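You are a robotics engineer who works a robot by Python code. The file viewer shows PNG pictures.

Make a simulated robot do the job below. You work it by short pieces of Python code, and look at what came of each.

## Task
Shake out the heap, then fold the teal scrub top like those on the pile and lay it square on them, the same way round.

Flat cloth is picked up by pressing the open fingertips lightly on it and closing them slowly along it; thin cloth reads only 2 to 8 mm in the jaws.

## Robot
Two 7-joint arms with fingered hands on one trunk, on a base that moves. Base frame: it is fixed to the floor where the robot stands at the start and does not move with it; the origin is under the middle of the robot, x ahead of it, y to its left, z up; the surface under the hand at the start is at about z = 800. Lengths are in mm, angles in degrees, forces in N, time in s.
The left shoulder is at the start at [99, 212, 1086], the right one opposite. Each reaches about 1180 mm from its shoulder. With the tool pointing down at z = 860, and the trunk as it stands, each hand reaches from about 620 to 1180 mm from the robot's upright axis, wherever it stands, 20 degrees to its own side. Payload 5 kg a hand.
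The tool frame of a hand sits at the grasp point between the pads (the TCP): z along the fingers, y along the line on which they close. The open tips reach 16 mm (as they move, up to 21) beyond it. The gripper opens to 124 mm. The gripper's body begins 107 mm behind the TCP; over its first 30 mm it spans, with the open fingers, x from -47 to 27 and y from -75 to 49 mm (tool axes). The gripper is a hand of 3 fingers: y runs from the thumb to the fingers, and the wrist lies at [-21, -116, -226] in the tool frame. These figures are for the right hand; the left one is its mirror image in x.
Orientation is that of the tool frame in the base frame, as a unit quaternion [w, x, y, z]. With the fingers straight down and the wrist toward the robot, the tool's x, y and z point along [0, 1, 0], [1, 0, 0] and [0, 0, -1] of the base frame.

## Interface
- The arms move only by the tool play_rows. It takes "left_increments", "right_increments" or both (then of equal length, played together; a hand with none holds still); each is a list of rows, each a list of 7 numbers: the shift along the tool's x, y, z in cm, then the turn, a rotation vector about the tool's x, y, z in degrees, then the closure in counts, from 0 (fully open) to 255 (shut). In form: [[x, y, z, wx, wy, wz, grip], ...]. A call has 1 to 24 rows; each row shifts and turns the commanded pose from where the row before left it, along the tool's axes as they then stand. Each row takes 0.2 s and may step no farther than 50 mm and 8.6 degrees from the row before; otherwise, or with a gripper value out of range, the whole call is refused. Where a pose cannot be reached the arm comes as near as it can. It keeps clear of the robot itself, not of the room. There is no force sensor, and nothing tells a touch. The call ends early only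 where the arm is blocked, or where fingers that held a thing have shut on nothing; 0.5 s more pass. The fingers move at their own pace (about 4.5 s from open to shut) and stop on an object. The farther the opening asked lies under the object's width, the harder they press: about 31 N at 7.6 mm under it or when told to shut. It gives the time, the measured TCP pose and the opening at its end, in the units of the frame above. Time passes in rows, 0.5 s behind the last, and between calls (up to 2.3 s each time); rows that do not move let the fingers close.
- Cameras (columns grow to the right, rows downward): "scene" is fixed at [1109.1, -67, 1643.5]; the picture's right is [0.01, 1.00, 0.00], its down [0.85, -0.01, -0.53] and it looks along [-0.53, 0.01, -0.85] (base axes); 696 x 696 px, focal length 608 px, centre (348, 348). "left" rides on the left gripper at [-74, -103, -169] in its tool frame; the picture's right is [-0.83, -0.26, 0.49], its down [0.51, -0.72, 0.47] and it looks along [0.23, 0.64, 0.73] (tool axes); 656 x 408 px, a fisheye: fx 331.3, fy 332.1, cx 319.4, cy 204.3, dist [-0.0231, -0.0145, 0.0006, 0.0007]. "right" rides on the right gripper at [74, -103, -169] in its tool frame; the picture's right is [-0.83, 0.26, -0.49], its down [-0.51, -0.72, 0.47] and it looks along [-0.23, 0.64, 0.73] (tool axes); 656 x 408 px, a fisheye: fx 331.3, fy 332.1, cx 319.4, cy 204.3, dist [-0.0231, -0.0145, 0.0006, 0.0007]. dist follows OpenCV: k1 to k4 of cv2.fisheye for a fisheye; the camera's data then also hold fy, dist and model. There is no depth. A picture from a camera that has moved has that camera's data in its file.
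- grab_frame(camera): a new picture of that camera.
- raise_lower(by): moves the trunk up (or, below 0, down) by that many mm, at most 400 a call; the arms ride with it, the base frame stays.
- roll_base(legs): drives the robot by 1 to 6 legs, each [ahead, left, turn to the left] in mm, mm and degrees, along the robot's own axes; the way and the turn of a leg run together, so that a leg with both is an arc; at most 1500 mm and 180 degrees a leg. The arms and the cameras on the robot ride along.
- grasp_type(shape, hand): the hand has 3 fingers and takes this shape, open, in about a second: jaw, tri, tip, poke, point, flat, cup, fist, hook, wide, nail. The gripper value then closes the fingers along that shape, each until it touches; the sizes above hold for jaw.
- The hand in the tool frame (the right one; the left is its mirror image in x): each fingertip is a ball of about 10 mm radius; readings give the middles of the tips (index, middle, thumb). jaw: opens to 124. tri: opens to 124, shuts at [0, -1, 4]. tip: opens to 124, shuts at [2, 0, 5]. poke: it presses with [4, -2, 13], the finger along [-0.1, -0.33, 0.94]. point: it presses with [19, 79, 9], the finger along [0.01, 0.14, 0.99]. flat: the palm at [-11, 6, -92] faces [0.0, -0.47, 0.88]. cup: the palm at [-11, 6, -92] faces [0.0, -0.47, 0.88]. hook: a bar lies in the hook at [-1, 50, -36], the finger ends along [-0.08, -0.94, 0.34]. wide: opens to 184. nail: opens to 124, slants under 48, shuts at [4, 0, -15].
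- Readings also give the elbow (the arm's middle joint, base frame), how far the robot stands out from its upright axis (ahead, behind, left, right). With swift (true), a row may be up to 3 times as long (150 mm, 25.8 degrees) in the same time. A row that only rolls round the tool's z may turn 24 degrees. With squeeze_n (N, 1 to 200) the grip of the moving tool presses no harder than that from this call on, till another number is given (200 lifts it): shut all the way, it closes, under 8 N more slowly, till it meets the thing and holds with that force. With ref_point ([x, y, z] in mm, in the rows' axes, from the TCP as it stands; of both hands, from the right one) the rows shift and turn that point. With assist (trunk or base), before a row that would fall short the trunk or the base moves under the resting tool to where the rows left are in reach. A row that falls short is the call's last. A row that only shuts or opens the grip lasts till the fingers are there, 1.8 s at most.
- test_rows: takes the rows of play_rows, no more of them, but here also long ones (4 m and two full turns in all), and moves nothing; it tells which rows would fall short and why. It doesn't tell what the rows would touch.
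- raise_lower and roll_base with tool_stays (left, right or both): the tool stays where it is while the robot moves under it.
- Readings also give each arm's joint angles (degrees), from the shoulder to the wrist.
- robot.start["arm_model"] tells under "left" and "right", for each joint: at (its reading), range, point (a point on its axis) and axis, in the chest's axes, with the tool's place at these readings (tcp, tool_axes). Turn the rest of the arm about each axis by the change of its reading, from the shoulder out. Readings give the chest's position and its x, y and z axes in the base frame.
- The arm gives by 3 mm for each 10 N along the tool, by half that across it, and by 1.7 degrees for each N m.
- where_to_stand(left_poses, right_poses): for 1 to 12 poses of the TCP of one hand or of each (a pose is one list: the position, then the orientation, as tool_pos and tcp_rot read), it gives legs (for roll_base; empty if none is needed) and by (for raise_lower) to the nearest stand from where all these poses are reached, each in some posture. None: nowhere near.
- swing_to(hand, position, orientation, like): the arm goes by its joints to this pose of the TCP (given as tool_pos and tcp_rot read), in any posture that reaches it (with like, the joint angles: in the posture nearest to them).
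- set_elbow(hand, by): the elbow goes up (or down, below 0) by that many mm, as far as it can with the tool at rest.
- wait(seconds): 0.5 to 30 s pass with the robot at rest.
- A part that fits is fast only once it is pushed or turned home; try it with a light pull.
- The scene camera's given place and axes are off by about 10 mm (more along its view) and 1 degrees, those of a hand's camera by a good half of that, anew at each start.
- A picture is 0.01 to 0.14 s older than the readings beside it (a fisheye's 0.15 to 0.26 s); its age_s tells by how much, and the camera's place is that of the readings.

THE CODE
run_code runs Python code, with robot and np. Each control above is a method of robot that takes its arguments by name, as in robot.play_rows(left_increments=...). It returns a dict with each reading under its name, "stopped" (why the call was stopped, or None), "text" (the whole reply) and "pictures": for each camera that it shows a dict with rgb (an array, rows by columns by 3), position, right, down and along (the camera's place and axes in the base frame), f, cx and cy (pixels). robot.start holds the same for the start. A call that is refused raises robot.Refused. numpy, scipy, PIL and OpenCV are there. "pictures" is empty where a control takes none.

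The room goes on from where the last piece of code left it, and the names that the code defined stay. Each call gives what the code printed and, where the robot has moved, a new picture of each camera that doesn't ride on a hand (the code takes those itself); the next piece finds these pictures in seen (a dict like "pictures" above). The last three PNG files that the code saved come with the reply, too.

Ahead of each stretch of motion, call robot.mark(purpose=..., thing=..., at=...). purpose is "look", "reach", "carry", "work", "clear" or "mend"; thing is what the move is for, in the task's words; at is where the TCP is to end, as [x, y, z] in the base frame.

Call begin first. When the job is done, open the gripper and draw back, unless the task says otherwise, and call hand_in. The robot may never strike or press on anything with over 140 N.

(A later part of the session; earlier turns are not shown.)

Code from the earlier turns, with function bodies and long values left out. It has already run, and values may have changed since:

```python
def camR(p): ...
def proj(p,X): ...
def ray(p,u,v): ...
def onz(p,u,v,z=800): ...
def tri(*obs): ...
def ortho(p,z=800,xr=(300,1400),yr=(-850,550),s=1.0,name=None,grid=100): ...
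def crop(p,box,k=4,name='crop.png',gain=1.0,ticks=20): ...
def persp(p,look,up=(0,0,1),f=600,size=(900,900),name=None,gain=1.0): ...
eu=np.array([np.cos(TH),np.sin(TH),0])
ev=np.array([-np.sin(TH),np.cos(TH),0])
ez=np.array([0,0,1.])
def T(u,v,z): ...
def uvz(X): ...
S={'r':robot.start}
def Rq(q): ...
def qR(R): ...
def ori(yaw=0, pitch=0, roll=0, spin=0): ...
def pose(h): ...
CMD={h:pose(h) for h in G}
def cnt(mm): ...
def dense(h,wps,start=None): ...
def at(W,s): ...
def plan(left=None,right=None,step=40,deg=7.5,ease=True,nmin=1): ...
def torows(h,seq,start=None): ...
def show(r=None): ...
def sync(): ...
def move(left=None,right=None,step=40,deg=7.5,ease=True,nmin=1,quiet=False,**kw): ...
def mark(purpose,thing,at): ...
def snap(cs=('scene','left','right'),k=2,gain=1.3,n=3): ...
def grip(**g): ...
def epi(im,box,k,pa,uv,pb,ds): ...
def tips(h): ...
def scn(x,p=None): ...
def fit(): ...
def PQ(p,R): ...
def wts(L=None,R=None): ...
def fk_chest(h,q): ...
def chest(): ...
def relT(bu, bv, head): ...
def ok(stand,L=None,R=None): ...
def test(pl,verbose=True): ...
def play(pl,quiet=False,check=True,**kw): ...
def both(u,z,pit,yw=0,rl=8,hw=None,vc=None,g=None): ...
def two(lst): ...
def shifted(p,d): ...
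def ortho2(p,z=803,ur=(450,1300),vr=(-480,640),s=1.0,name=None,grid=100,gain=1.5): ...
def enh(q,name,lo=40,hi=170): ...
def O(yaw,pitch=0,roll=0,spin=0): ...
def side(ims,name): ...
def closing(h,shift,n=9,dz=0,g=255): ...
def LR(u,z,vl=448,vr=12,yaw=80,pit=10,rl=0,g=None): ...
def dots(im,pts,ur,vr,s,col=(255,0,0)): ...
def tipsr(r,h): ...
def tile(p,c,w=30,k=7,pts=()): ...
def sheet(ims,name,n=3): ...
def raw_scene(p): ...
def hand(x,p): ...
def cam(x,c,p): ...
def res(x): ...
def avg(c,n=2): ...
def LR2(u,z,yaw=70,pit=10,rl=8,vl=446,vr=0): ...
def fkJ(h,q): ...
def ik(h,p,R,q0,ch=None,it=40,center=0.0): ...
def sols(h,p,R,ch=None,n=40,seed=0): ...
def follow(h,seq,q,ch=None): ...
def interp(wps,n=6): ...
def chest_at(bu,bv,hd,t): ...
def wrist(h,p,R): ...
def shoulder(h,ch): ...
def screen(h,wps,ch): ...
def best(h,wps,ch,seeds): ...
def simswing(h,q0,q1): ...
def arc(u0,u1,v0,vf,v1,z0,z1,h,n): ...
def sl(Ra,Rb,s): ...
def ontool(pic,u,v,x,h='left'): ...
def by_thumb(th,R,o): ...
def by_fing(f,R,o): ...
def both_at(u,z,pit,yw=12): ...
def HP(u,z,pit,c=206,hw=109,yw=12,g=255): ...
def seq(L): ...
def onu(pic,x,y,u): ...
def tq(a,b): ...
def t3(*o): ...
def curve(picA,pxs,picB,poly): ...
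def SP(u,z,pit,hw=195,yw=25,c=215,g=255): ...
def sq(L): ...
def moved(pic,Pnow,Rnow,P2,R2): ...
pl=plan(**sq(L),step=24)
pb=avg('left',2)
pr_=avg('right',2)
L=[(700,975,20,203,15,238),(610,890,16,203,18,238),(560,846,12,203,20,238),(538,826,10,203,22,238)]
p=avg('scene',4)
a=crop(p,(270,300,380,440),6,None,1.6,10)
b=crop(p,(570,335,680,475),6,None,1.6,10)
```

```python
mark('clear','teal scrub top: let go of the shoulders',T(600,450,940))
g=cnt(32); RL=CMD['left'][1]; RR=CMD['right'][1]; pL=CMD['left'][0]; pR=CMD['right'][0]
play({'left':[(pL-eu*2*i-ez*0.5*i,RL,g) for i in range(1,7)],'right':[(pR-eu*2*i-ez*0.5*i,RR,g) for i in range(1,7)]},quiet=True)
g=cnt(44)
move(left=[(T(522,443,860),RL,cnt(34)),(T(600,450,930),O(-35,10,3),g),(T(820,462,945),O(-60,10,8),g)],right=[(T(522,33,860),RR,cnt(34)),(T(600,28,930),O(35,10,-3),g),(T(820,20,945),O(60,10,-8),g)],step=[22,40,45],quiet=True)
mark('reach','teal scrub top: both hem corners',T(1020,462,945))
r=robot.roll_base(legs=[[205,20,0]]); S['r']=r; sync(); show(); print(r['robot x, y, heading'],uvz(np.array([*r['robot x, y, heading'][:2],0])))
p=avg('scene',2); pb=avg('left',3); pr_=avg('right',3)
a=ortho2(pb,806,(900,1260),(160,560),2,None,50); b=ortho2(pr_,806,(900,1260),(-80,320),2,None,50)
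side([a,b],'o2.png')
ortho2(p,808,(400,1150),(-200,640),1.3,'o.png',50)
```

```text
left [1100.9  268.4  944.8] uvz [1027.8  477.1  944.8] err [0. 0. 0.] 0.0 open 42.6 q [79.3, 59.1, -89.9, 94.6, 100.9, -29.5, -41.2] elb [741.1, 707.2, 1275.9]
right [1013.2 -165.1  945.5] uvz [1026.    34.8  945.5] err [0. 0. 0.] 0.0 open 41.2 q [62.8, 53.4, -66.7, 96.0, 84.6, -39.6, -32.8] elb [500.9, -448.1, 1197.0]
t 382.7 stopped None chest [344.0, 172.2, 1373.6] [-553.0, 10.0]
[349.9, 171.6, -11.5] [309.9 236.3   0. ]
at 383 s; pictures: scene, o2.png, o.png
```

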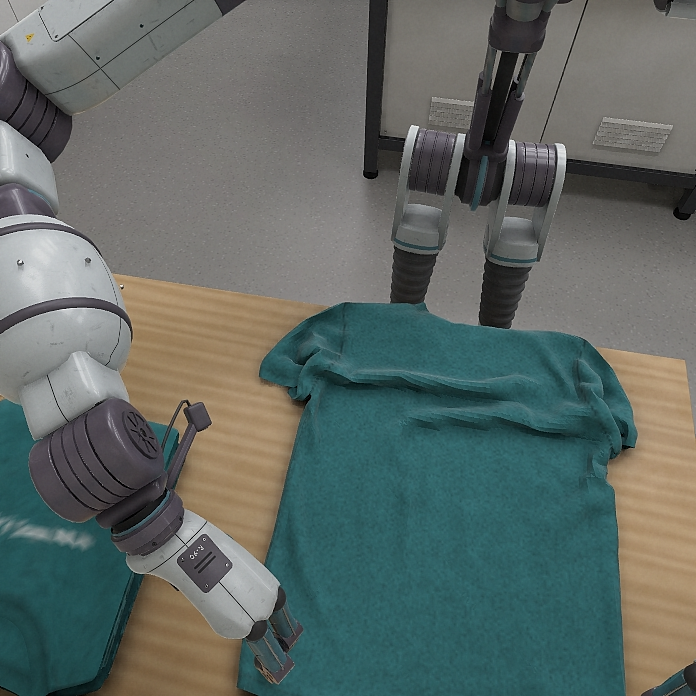

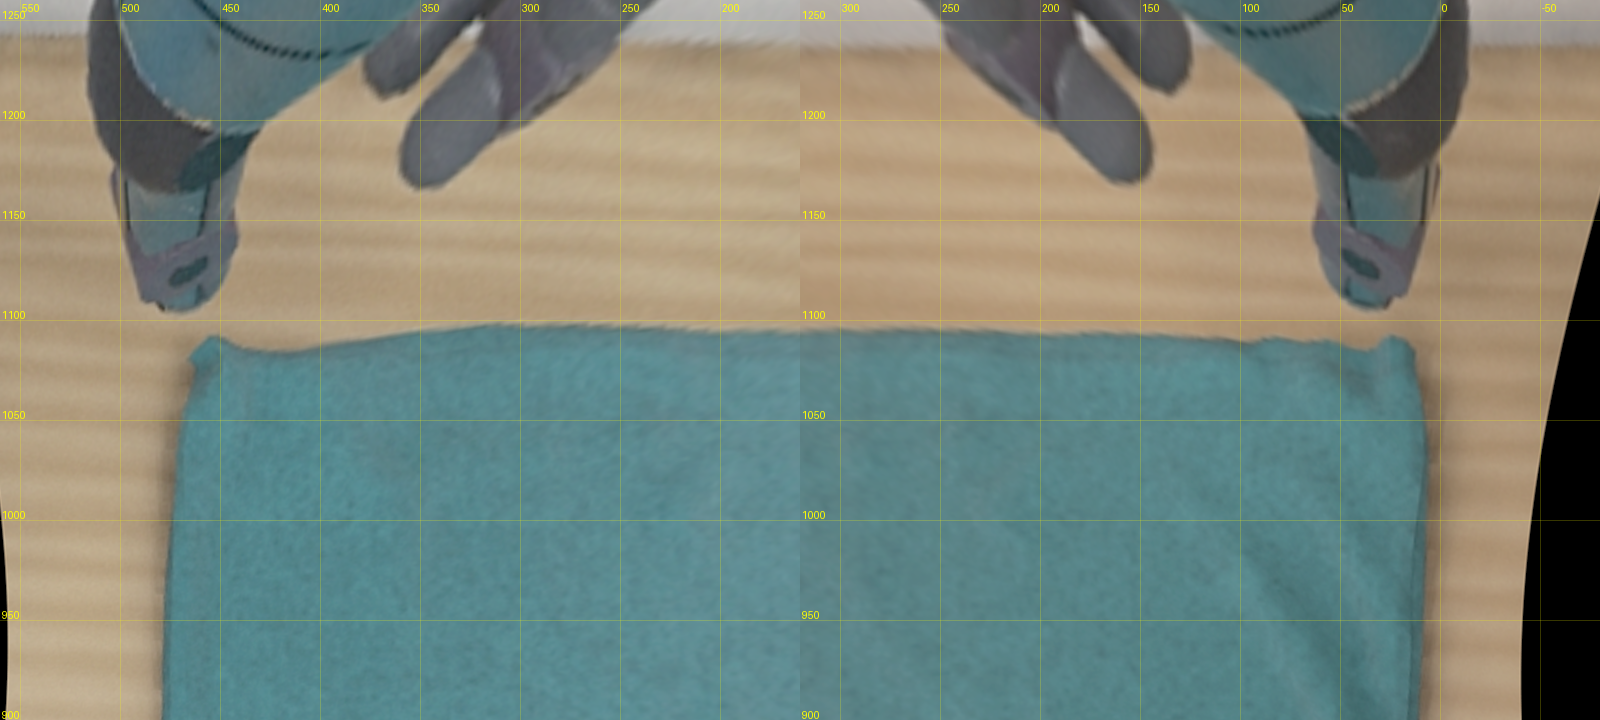

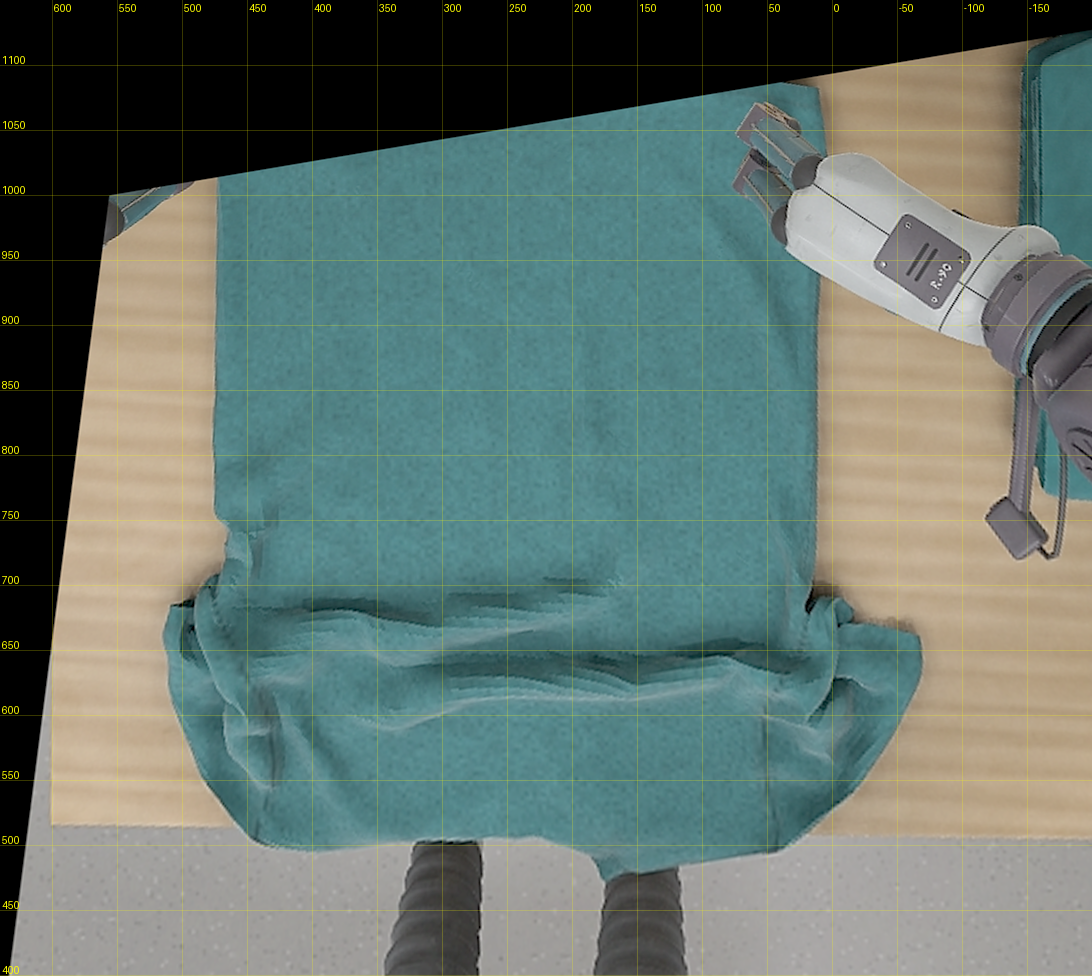

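```python
HL=O(-68,9,3); HR=O(68,9,-3); g=cnt(44)
mark('reach','teal scrub top: both hem corners',T(1066,460,819))
pl=plan(left=[(T(1064,461,865),HL,g),(T(1066,460,818),HL,g)],right=[(T(1064,20,865),HR,g),(T(1066,20,818),HR,g)],step=[35,20])
play(pl)
print([uvz(t) for t in tips('left')],[uvz(t) for t in tips('right')])
play({'left':closing('left',-ev*5,9,-2),'right':closing('right',ev*5,9,-2)},quiet=True)
mark('work','teal scrub top: pull the back flat',T(1105,462,832))
move(left=[(T(1074,458,832),HL,255),(T(1105,463,832),HL,255)],right=[(T(1074,22,832),HR,255),(T(1105,17,832),HR,255)],step=14)
p=avg('scene',2); pb=avg('left',2); pr_=avg('right',2)
a=crop(pb,(240,120,656,408),2,None,1.4,0); b=crop(pr_,(0,120,416,408),2,None,1.4,0); side([a,b],'l.png')
ortho2(p,808,(400,1150),(-200,640),1.3,'o.png',50)
```

```text
left [1133.8  244.6  821.1] uvz [1064.7  460.2  821.1] err [-1.2  0.4  3.1] 0.1 open 42.8 q [68.1, 45.4, -82.0, 70.8, 118.2, -39.2, -69.7] elb [775.9, 622.0, 1188.9]
right [1049.  -187.9  824.1] uvz [1065.5   19.4  824.1] err [-0.6 -0.5  6.1] 0.4 open 42.2 q [58.4, 41.4, -63.3, 70.8, 101.8, -47.4, -63.5] elb [552.9, -386.2, 1135.1]
t 384.4 stopped None chest [341.3, 173.2, 1374.0] [-553.0, 10.0]
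[array([1068.5,  428.3,  820.7]), array([1091.3,  435.8,  821.8]), array([1054.7,  489.8,  813.4])] [array([1069.3,   51. ,  823.3]), array([1091.4,   44.2,  825.1]), array([1054.5,   -9. ,  816.9])]
left [1174.3  238.9  831.3] uvz [1105.5  462.4  831.3] err [ 0.4 -0.7 -0.7] 0.2 open 0.0 q [70.1, 41.6, -80.8, 63.3, 120.3, -43.1, -72.8] elb [795.0, 592.9, 1188.9]
right [1088.  -198.2  830.9] uvz [1105.8   16.9  830.9] err [ 0.7 -0.2 -1.1] 0.2 open 0.0 q [61.3, 37.6, -62.5, 63.1, 103.9, -50.3, -67.6] elb [585.1, -366.0, 1138.1]
t 389.3 stopped None chest [345.2, 172.1, 1373.4] [-553.0, 10.0]
at 389 s; pictures: scene, l.png, o.png
```

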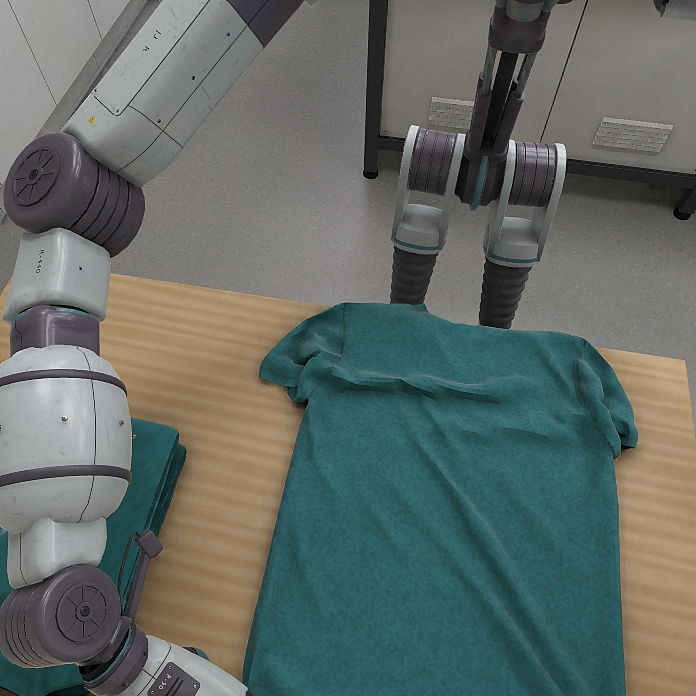

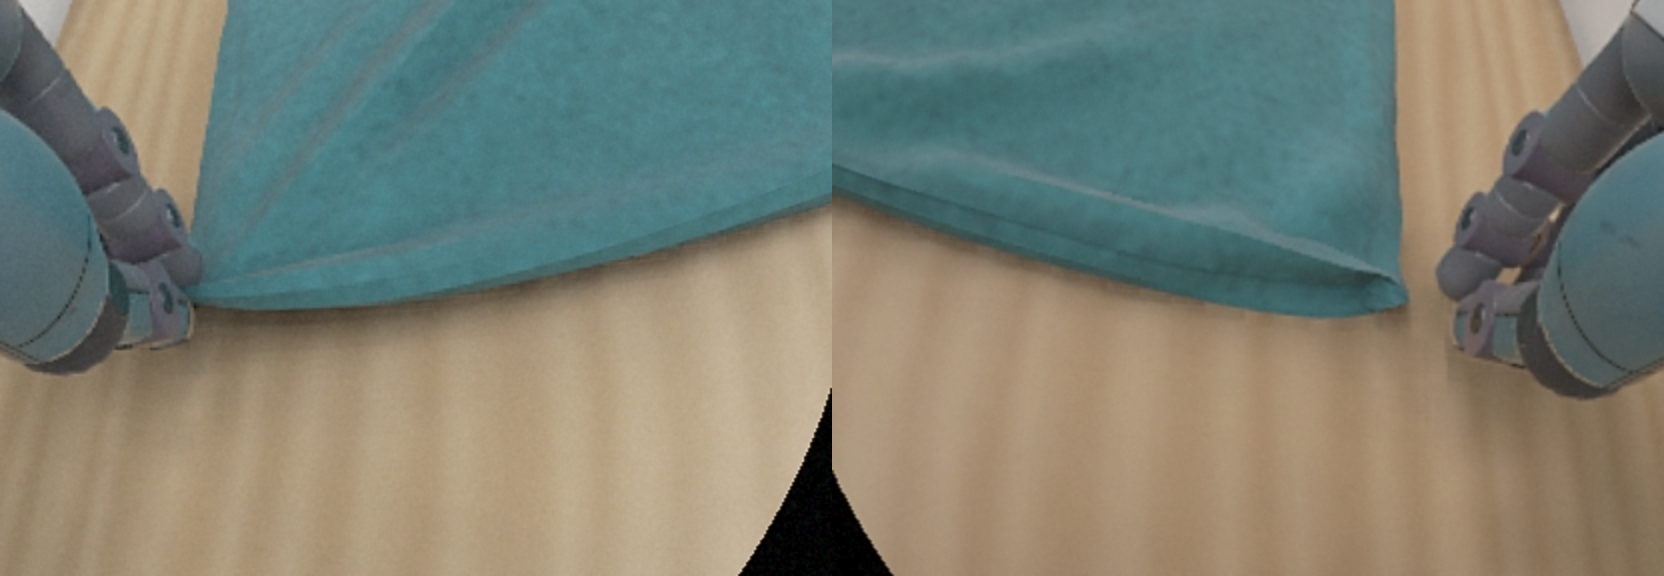

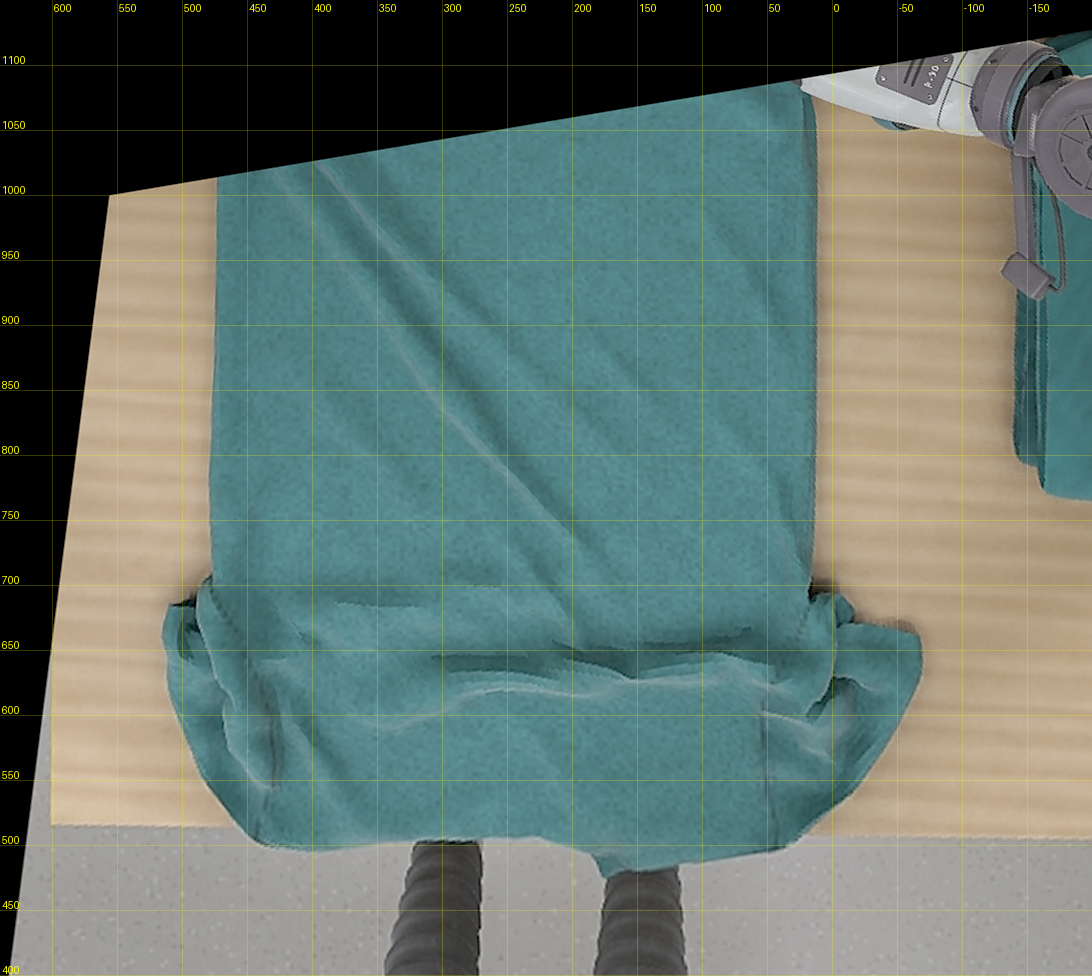

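```python
b=ortho2(pr_,810,(950,1200),(-60,200),3,'o2.png',50)
HR=O(68,1,0); g=cnt(46)
mark('mend','teal scrub top: take the right hem corner again',T(1068,27,817))
move(right=[(T(1095,18,858),O(68,5,-2),g),(T(1070,25,855),HR,g)],nmin=8,quiet=True)
move(right=[(T(1068,26,816),HR,g)],step=18)
print([uvz(t) for t in tips('right')])
pr_=avg('right',2); crop(pr_,(140,140,440,408),3,'r.png',1.4,0)
```

```text
left [1173.3  239.4  830. ] uvz [1104.5  462.7  830. ] err [-0.6 -0.2 -2. ] 0.2 open 0.0 q [69.8, 41.5, -80.8, 63.1, 120.4, -43.1, -72.9] elb [795.0, 592.0, 1187.9]
right [1054.  -182.7  819.6] uvz [1069.4   25.5  819.6] err [ 1.3 -0.8  3.6] 0.2 open 46.0 q [63.4, 39.0, -68.7, 68.4, 96.6, -51.9, -55.4] elb [585.1, -374.0, 1151.1]
t 393.6 stopped None chest [343.9, 172.9, 1373.6] [-553.0, 10.0]
[array([1074.4,   59. ,  815.4]), array([1096.1,   49.1,  815.5]), array([1055.5,   -6.5,  815. ])]
at 394 s; pictures: scene, o2.png, r.png
```

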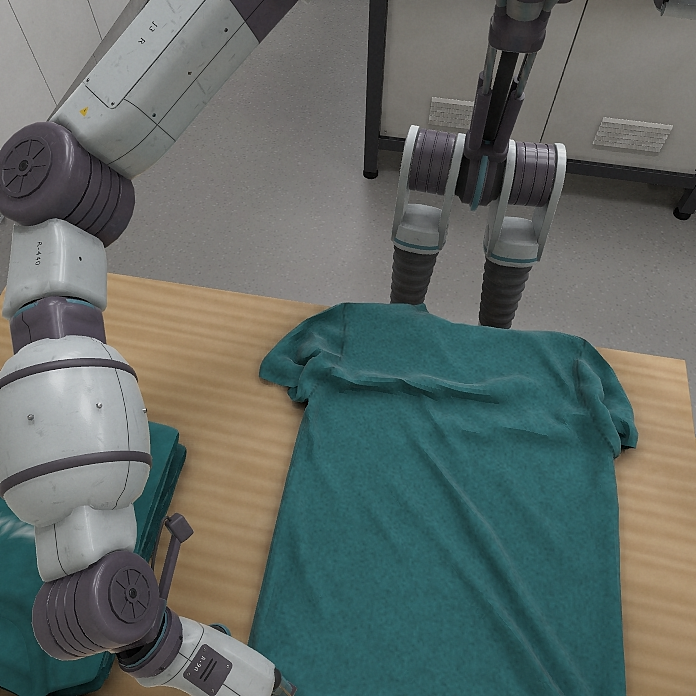

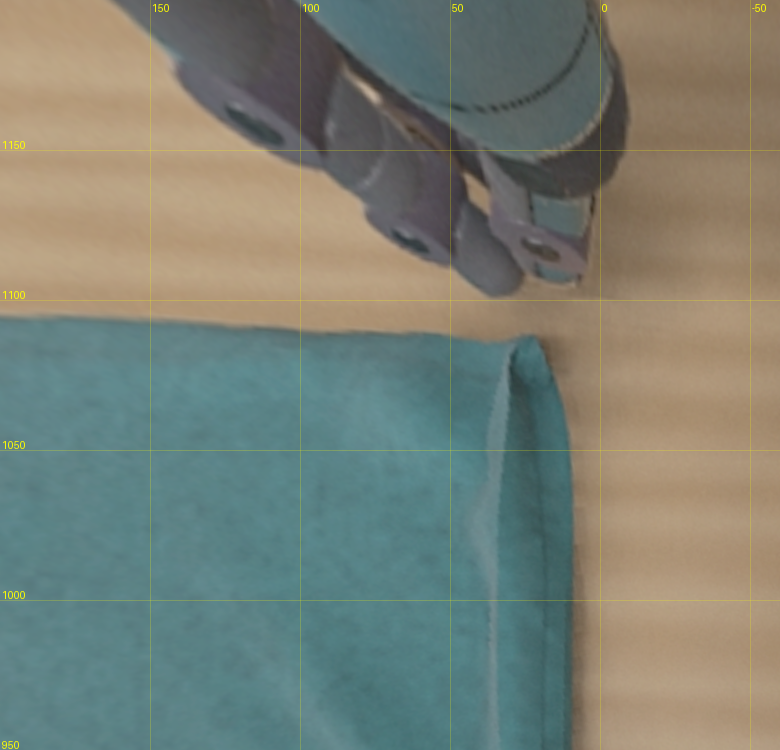

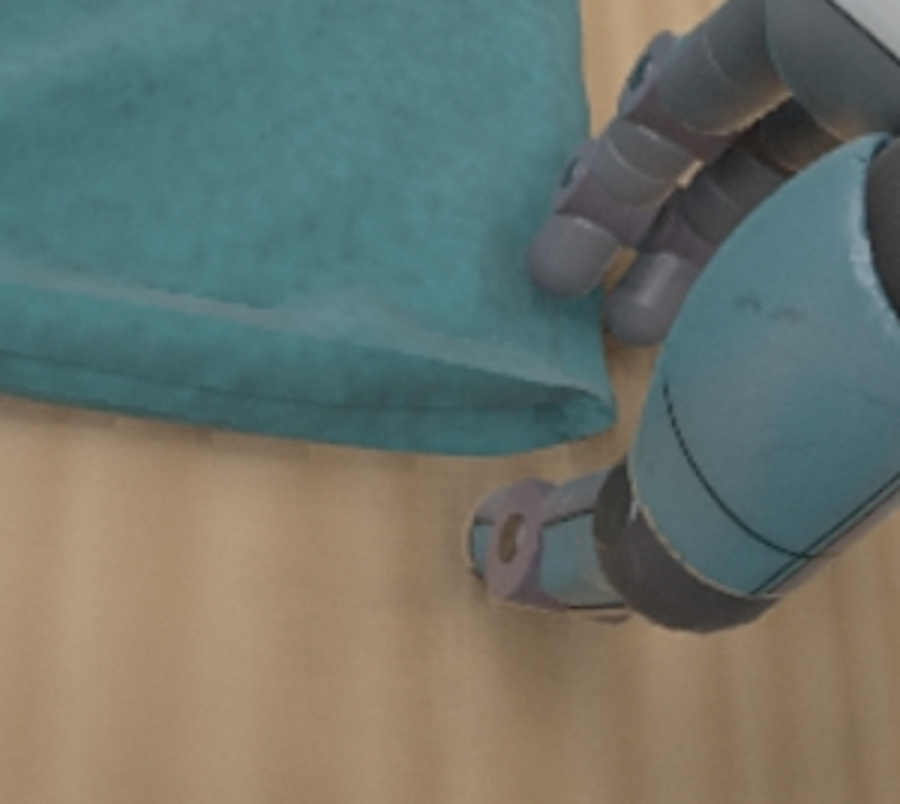

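```python
play({'right':closing('right',ev*8-eu*7,9,0)},quiet=True)
mark('work','teal scrub top: pull the back flat',T(1108,25,836))
move(right=[(T(1068,33,834),HR,255),(T(1108,26,838),HR,255)],left=[(T(1106,462,834),HL,255),(T(1112,462,838),HL,255)],step=14)
p=avg('scene',2); pb=avg('left',3); pr_=avg('right',3)
a=crop(pb,(240,0,656,408),2,None,1.4,0); b=crop(pr_,(0,0,416,408),2,None,1.4,0); side([a,b],'l.png')
ortho2(p,808,(400,1150),(-200,640),1.3,'o.png',50)
```

```text
left [1180.8  236.8  836.9] uvz [1112.3  461.6  836.9] err [ 0.2 -0.4 -1.1] 0.2 open 0.0 q [70.3, 40.9, -80.5, 62.1, 120.3, -43.9, -72.9] elb [798.1, 586.9, 1191.0]
right [1093.3 -189.8  838.7] uvz [1109.3   26.2  838.7] err [ 1.4 -0.1  0.7] 0.3 open 0.0 q [66.5, 35.1, -68.0, 60.9, 98.1, -54.9, -58.7] elb [615.9, -353.0, 1161.1]
t 397.9 stopped None chest [344.3, 172.5, 1374.0] [-553.0, 10.0]
at 398 s; pictures: scene, l.png, o.png
```

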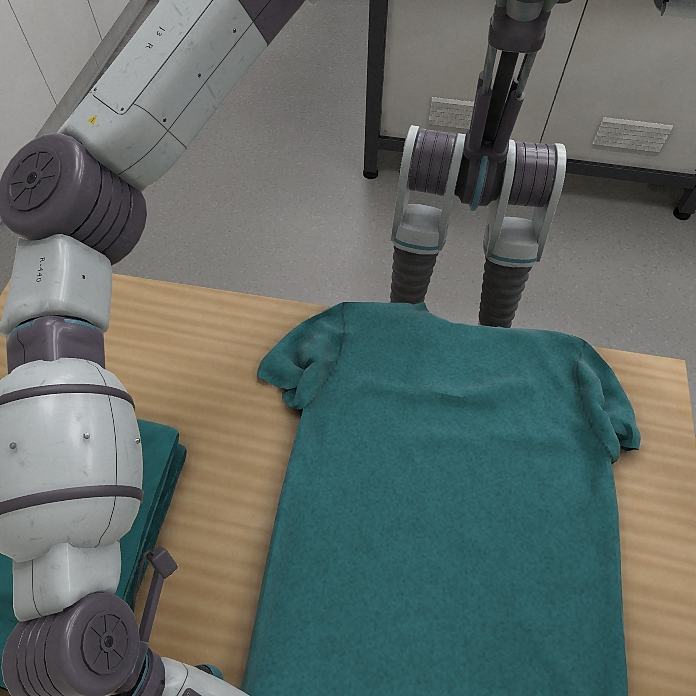

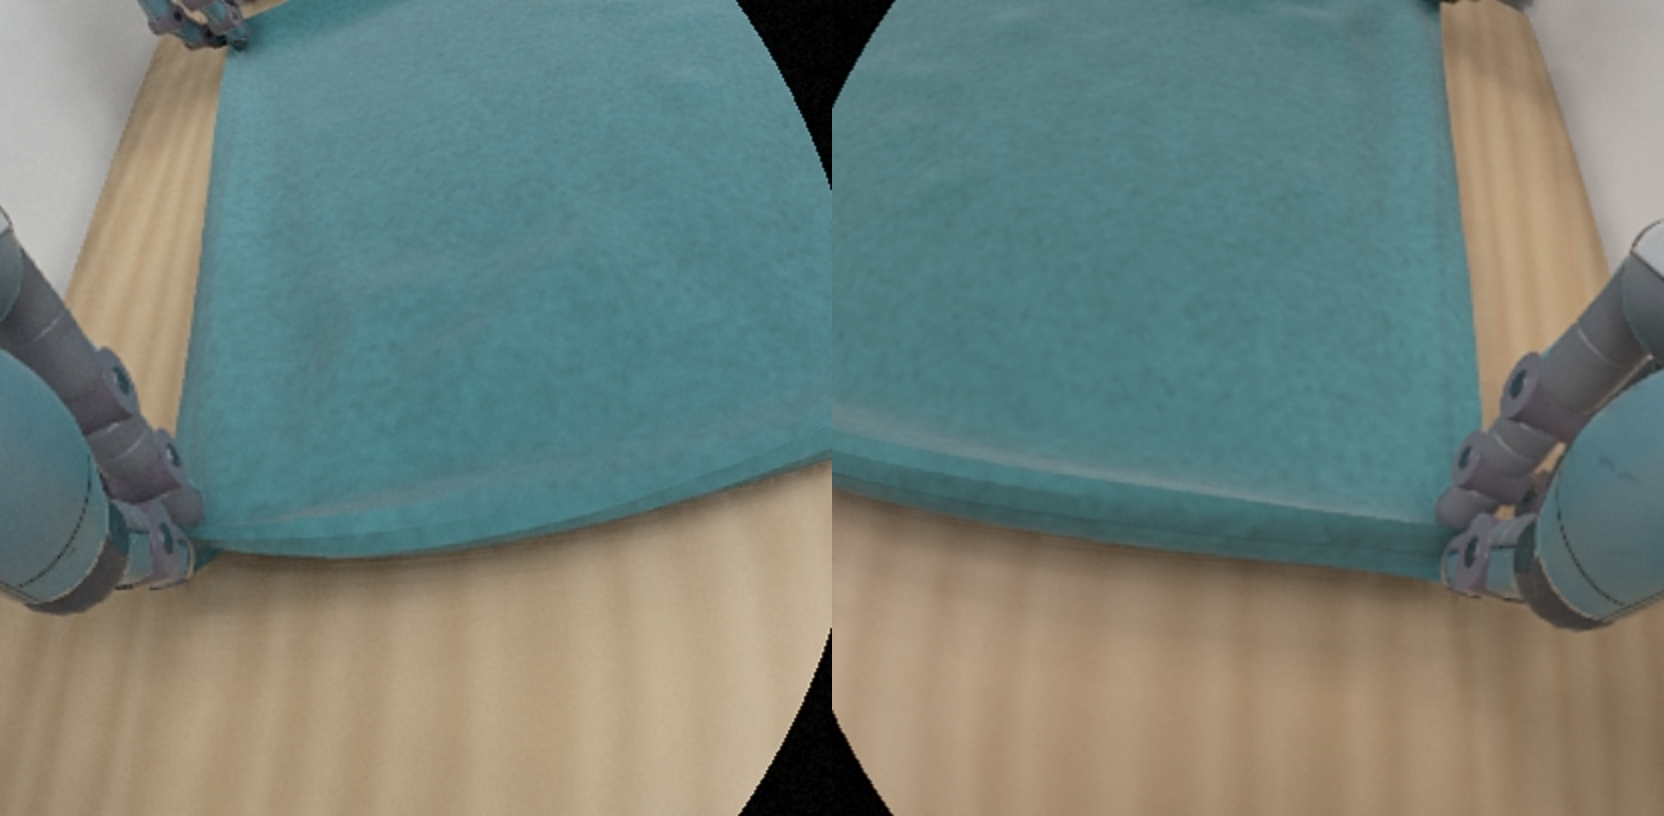

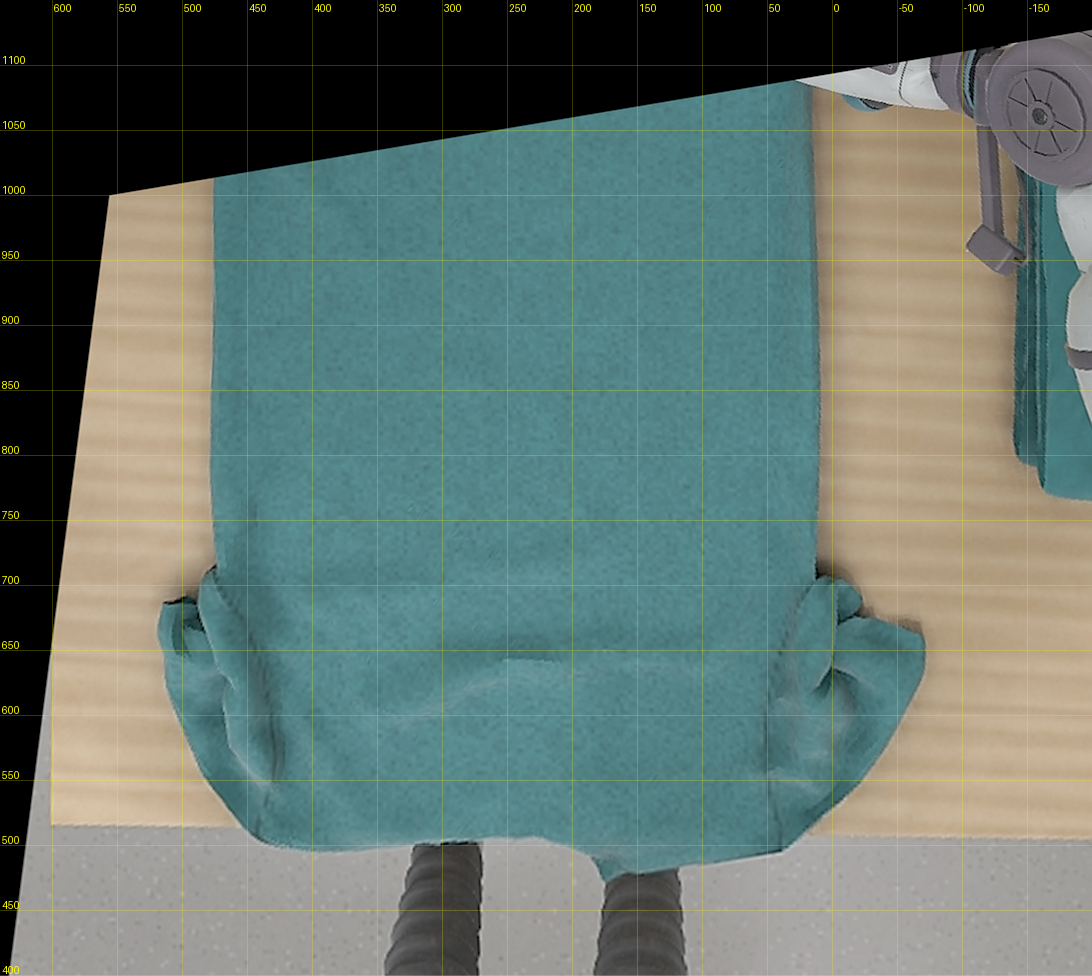

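```python
mark('work','teal scrub top: pull the back flat',T(1130,26,830))
move(right=[(T(1130,27,830),HR,255)],left=[(T(1132,462,832),HL,255)],step=8)
p=avg('scene',4)
ortho2(p,808,(400,900),(-150,620),1.7,'o.png',50)
RS=O(90,0)
pl=plan(right=[(T(1130,24,880),O(68,3),cnt(40)),(T(950,200,960),O(80,5),cnt(44)),(T(720,470,930),O(90,0),cnt(44)),(T(665,505,860),RS,cnt(44)),(T(665,505,817),RS,cnt(44))],step=45)
print(test(pl))
```

```text
left [1201.5  232.5  832.3] uvz [1133.5  461.4  832.3] err [ 1.3 -0.8  0.3] 0.2 open 0.0 q [70.3, 37.7, -78.9, 56.1, 120.9, -46.2, -75.6] elb [807.0, 563.2, 1184.2]
right [1114.4 -193.3  829.4] uvz [1130.7   26.8  829.4] err [ 0.7 -0.3 -0.6] 0.2 open 0.0 q [67.2, 31.5, -67.0, 54.0, 98.9, -56.1, -62.6] elb [637.0, -331.1, 1158.1]
t 399.9 stopped None chest [344.4, 172.5, 1374.0] [-553.0, 10.0]
every row is in reach
True
at 400 s; pictures: scene, o.png
```

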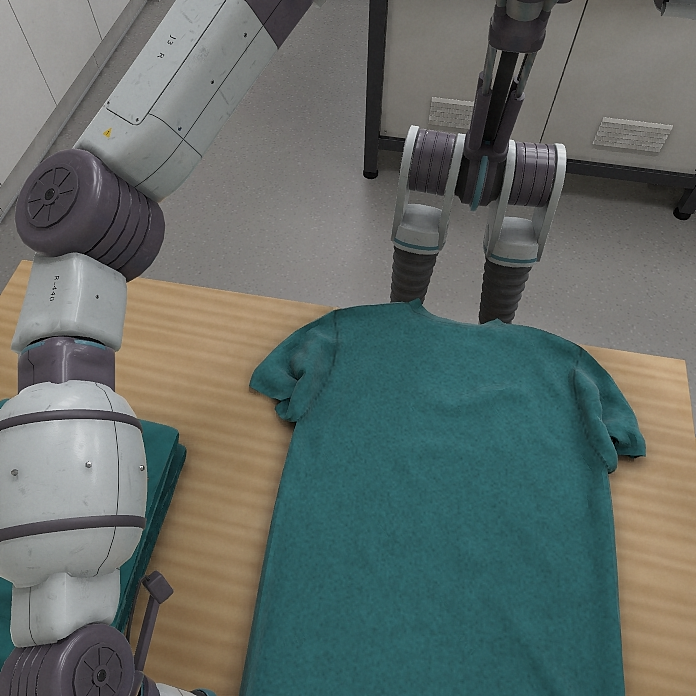

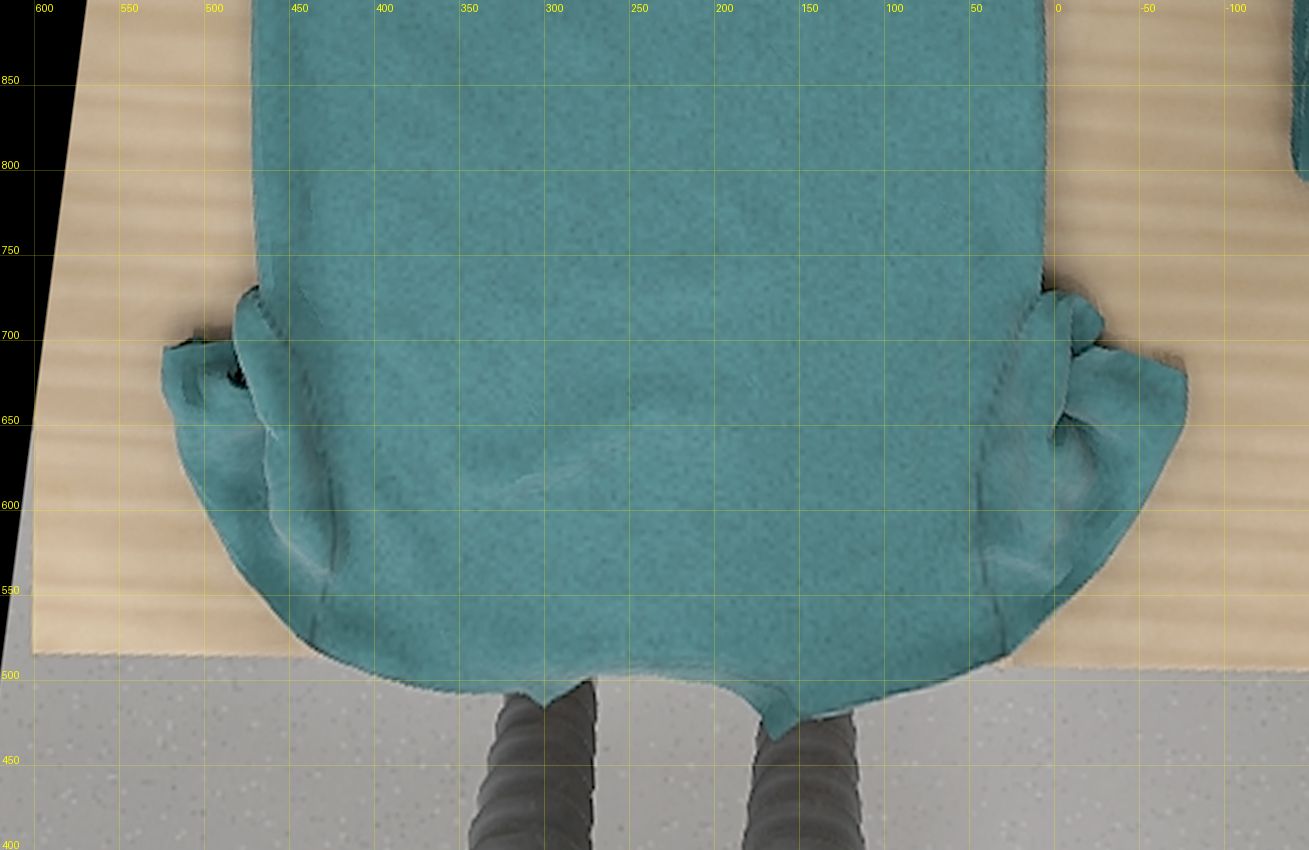

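```python
mark('reach','teal scrub top: left sleeve',T(668,512,817))
g=cnt(38); p0=CMD['right'][0]
play({'right':[(p0-ez*5,HR,255),(p0-ez*6,HR,cnt(30))]},quiet=True)
move(right=[(T(1128,24,875),O(68,3),g),(T(950,200,960),O(80,5),g),(T(720,470,930),RS,g),(T(668,512,862),RS,g)],step=[25,45,45,35])
pr_=avg('right',3); crop(pr_,(0,0,656,408),1.5,'r.png',1.3,0)
ortho2(pr_,810,(480,780),(330,600),3,'o2.png',50)
print([uvz(t) for t in tips('right')])
```

```text
left [1201.2  232.9  831.8] uvz [1133.1  461.8  831.8] err [ 1.  -0.4 -0.2] 0.2 open 0.0 q [70.4, 37.8, -78.9, 56.3, 120.8, -46.2, -75.5] elb [806.9, 564.0, 1183.9]
right [755.9 372.5 859.2] uvz [669.2 512.2 859.2] err [ 1.2 -0.  -2.8] 0.6 open 37.8 q [60.1, 12.1, -88.9, 108.6, 48.3, -58.4, 4.7] elb [669.0, -177.9, 1070.9]
t 405.8 stopped None chest [344.8, 172.6, 1373.8] [-553.0, 10.0]
[array([660.7, 540.7, 853.6]), array([685. , 541.3, 854.3]), array([668.3, 481.8, 857.2])]
at 406 s; pictures: scene, r.png, o2.png
```

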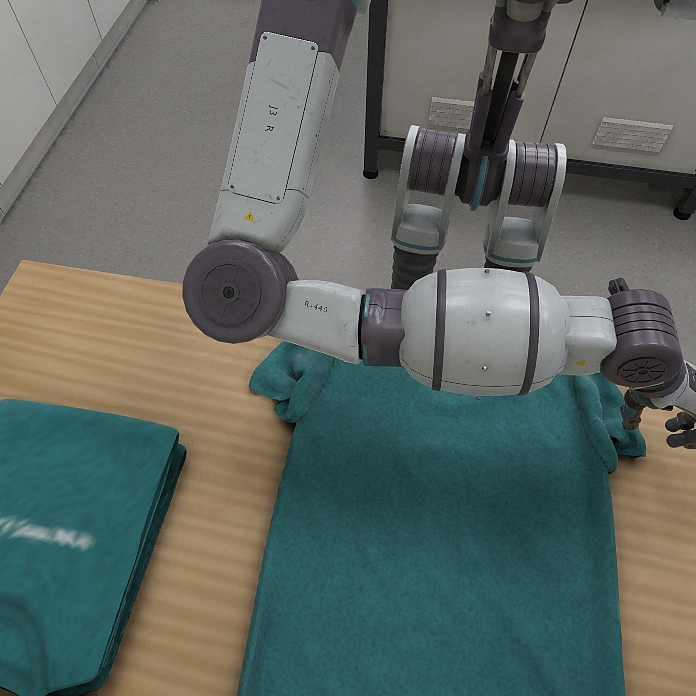

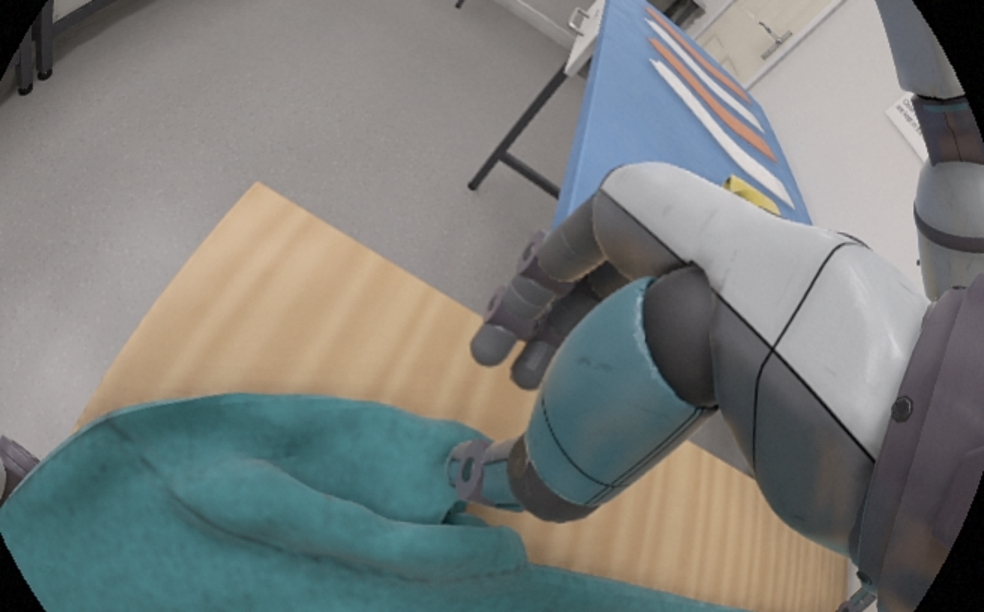

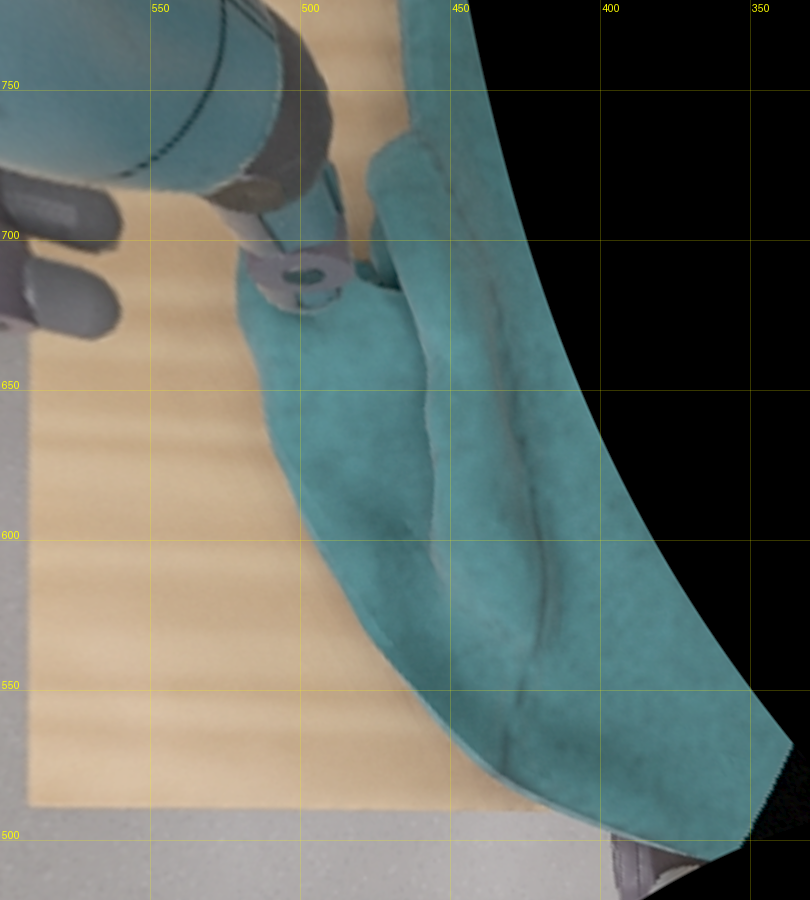

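```python
move(right=[(T(664,506,840),RS,g),(T(663,506,818),RS,g)],step=20)
print([uvz(t) for t in tips('right')])
play({'right':closing('right',-ev*3,8,0)},quiet=True)
mark('work','teal scrub top: draw the left sleeve out flat',T(632,545,836))
move(right=[(T(658,512,834),RS,255),(T(632,545,838),O(96,0),255)],step=16)
pr_=avg('right',2); crop(pr_,(0,0,656,408),1.5,'r.png',1.3,0)
p=avg('scene',2); crop(p,(520,300,696,520),4,'c.png',1.5,20)
```

```text
left [1199.9  232.4  830.7] uvz [1131.9  461.   830.7] err [-0.3 -0.9 -1.3] 0.2 open 0.0 q [70.3, 37.7, -78.9, 56.2, 120.9, -46.2, -75.6] elb [806.8, 563.2, 1183.0]
right [749.6 367.6 820.4] uvz [663.9 506.2 820.4] err [0.9 0.  2.4] 0.7 open 38.6 q [58.2, 12.7, -91.1, 106.3, 46.4, -55.4, 3.8] elb [656.9, -180.1, 1059.0]
t 407.1 stopped None chest [344.0, 171.8, 1373.5] [-553.0, 10.0]
[array([655.5, 534.7, 814.7]), array([679.8, 535.3, 815.4]), array([664.5, 476.1, 817.9])]
left [1200.9  232.7  831.6] uvz [1132.8  461.5  831.6] err [ 0.7 -0.6 -0.4] 0.2 open 0.0 q [70.4, 37.8, -78.9, 56.4, 120.8, -46.2, -75.5] elb [806.9, 564.0, 1184.1]
right [727.1 412.  835.5] uvz [633.2 545.4 835.5] err [ 1.3  0.1 -2.5] 0.5 open 0.0 q [59.2, 7.8, -92.2, 105.2, 49.2, -56.4, 0.4] elb [673.0, -141.9, 1060.8]
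t 412.5 stopped None chest [345.0, 172.4, 1373.5] [-553.0, 10.0]
at 413 s; pictures: scene, r.png, c.png
```

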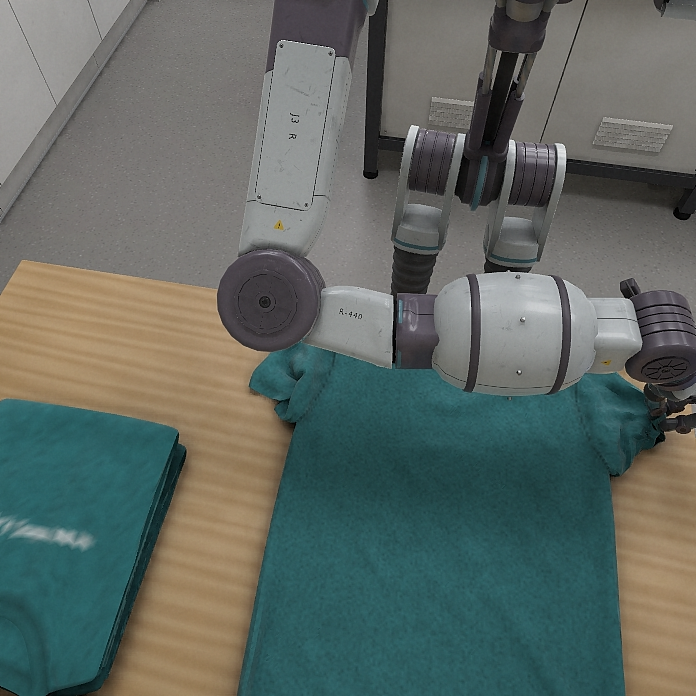

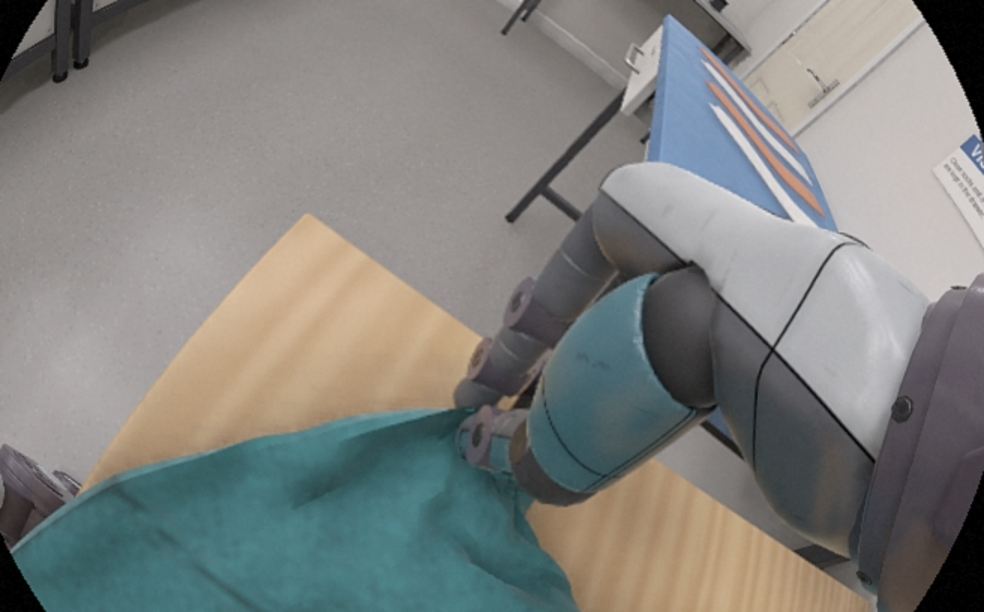

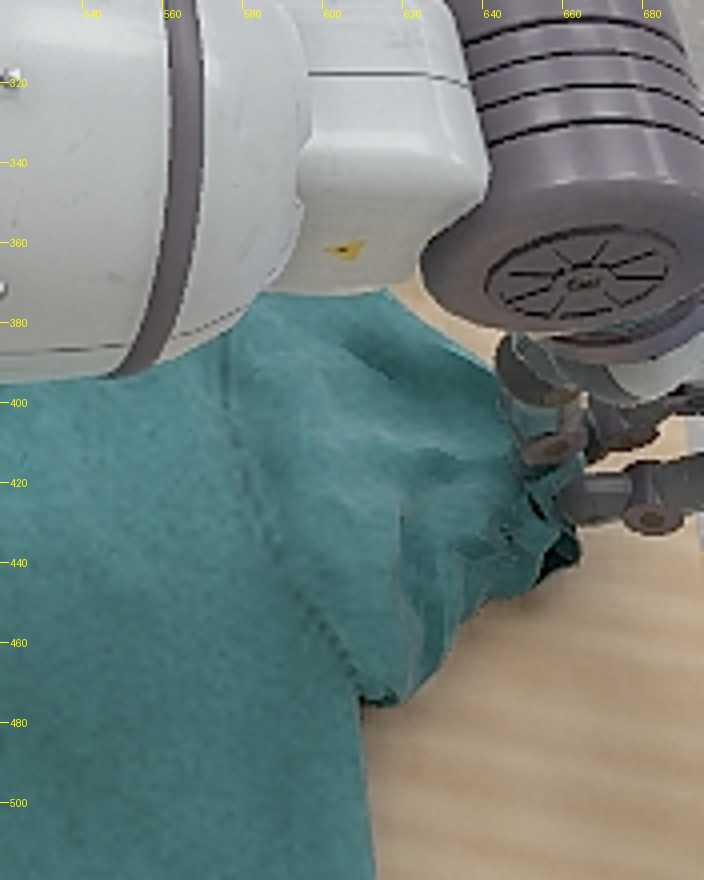

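```python
n=14
fr=[(p_,sl(O(96,0),O(88,22),s),255) for p_,s in arc(632,640,545,374,242,838,840,95,n)]
fl=[(p_,sl(HL,O(-66,-15,10),s),255) for p_,s in arc(1132,1132,462,376,296,832,834,50,n)]
mark('work','teal scrub top: fold left side and sleeve in',fr[-1][0])
print(test({'right':fr,'left':fl}))
play({'right':fr[:11],'left':fl[:11]})
p=avg('scene',2); pb=avg('left',2); pr_=avg('right',2)
a=ortho2(pb,812,(850,1260),(0,500),1.5,None,50)
b=ortho2(pr_,812,(440,850),(0,500),1.5,None,50)
side([a,b],'o2.png')
ortho2(p,812,(400,1150),(-150,620),1.3,'o.png',50)
```

```text
every row is in reach
True
left [1170.7   81.5  860.2] uvz [1132.6  307.3  860.2] err [ 0.4 -0.9  0.1] 0.2 open 0.0 q [86.3, 25.6, -102.1, 65.6, 91.0, -42.0, -28.4] elb [867.0, 458.9, 1262.8]
right [679.4 132.8 888.1] uvz [640.7 262.2 888.1] err [ 2.1 -0.2 -1.8] 0.4 open 0.0 q [56.0, 53.1, -88.8, 129.9, 65.3, -28.0, -21.1] elb [474.1, -439.1, 1153.9]
t 415.3 stopped None chest [345.1, 172.2, 1373.5] [-553.0, 10.0]
at 416 s; pictures: scene, o2.png, o.png
```

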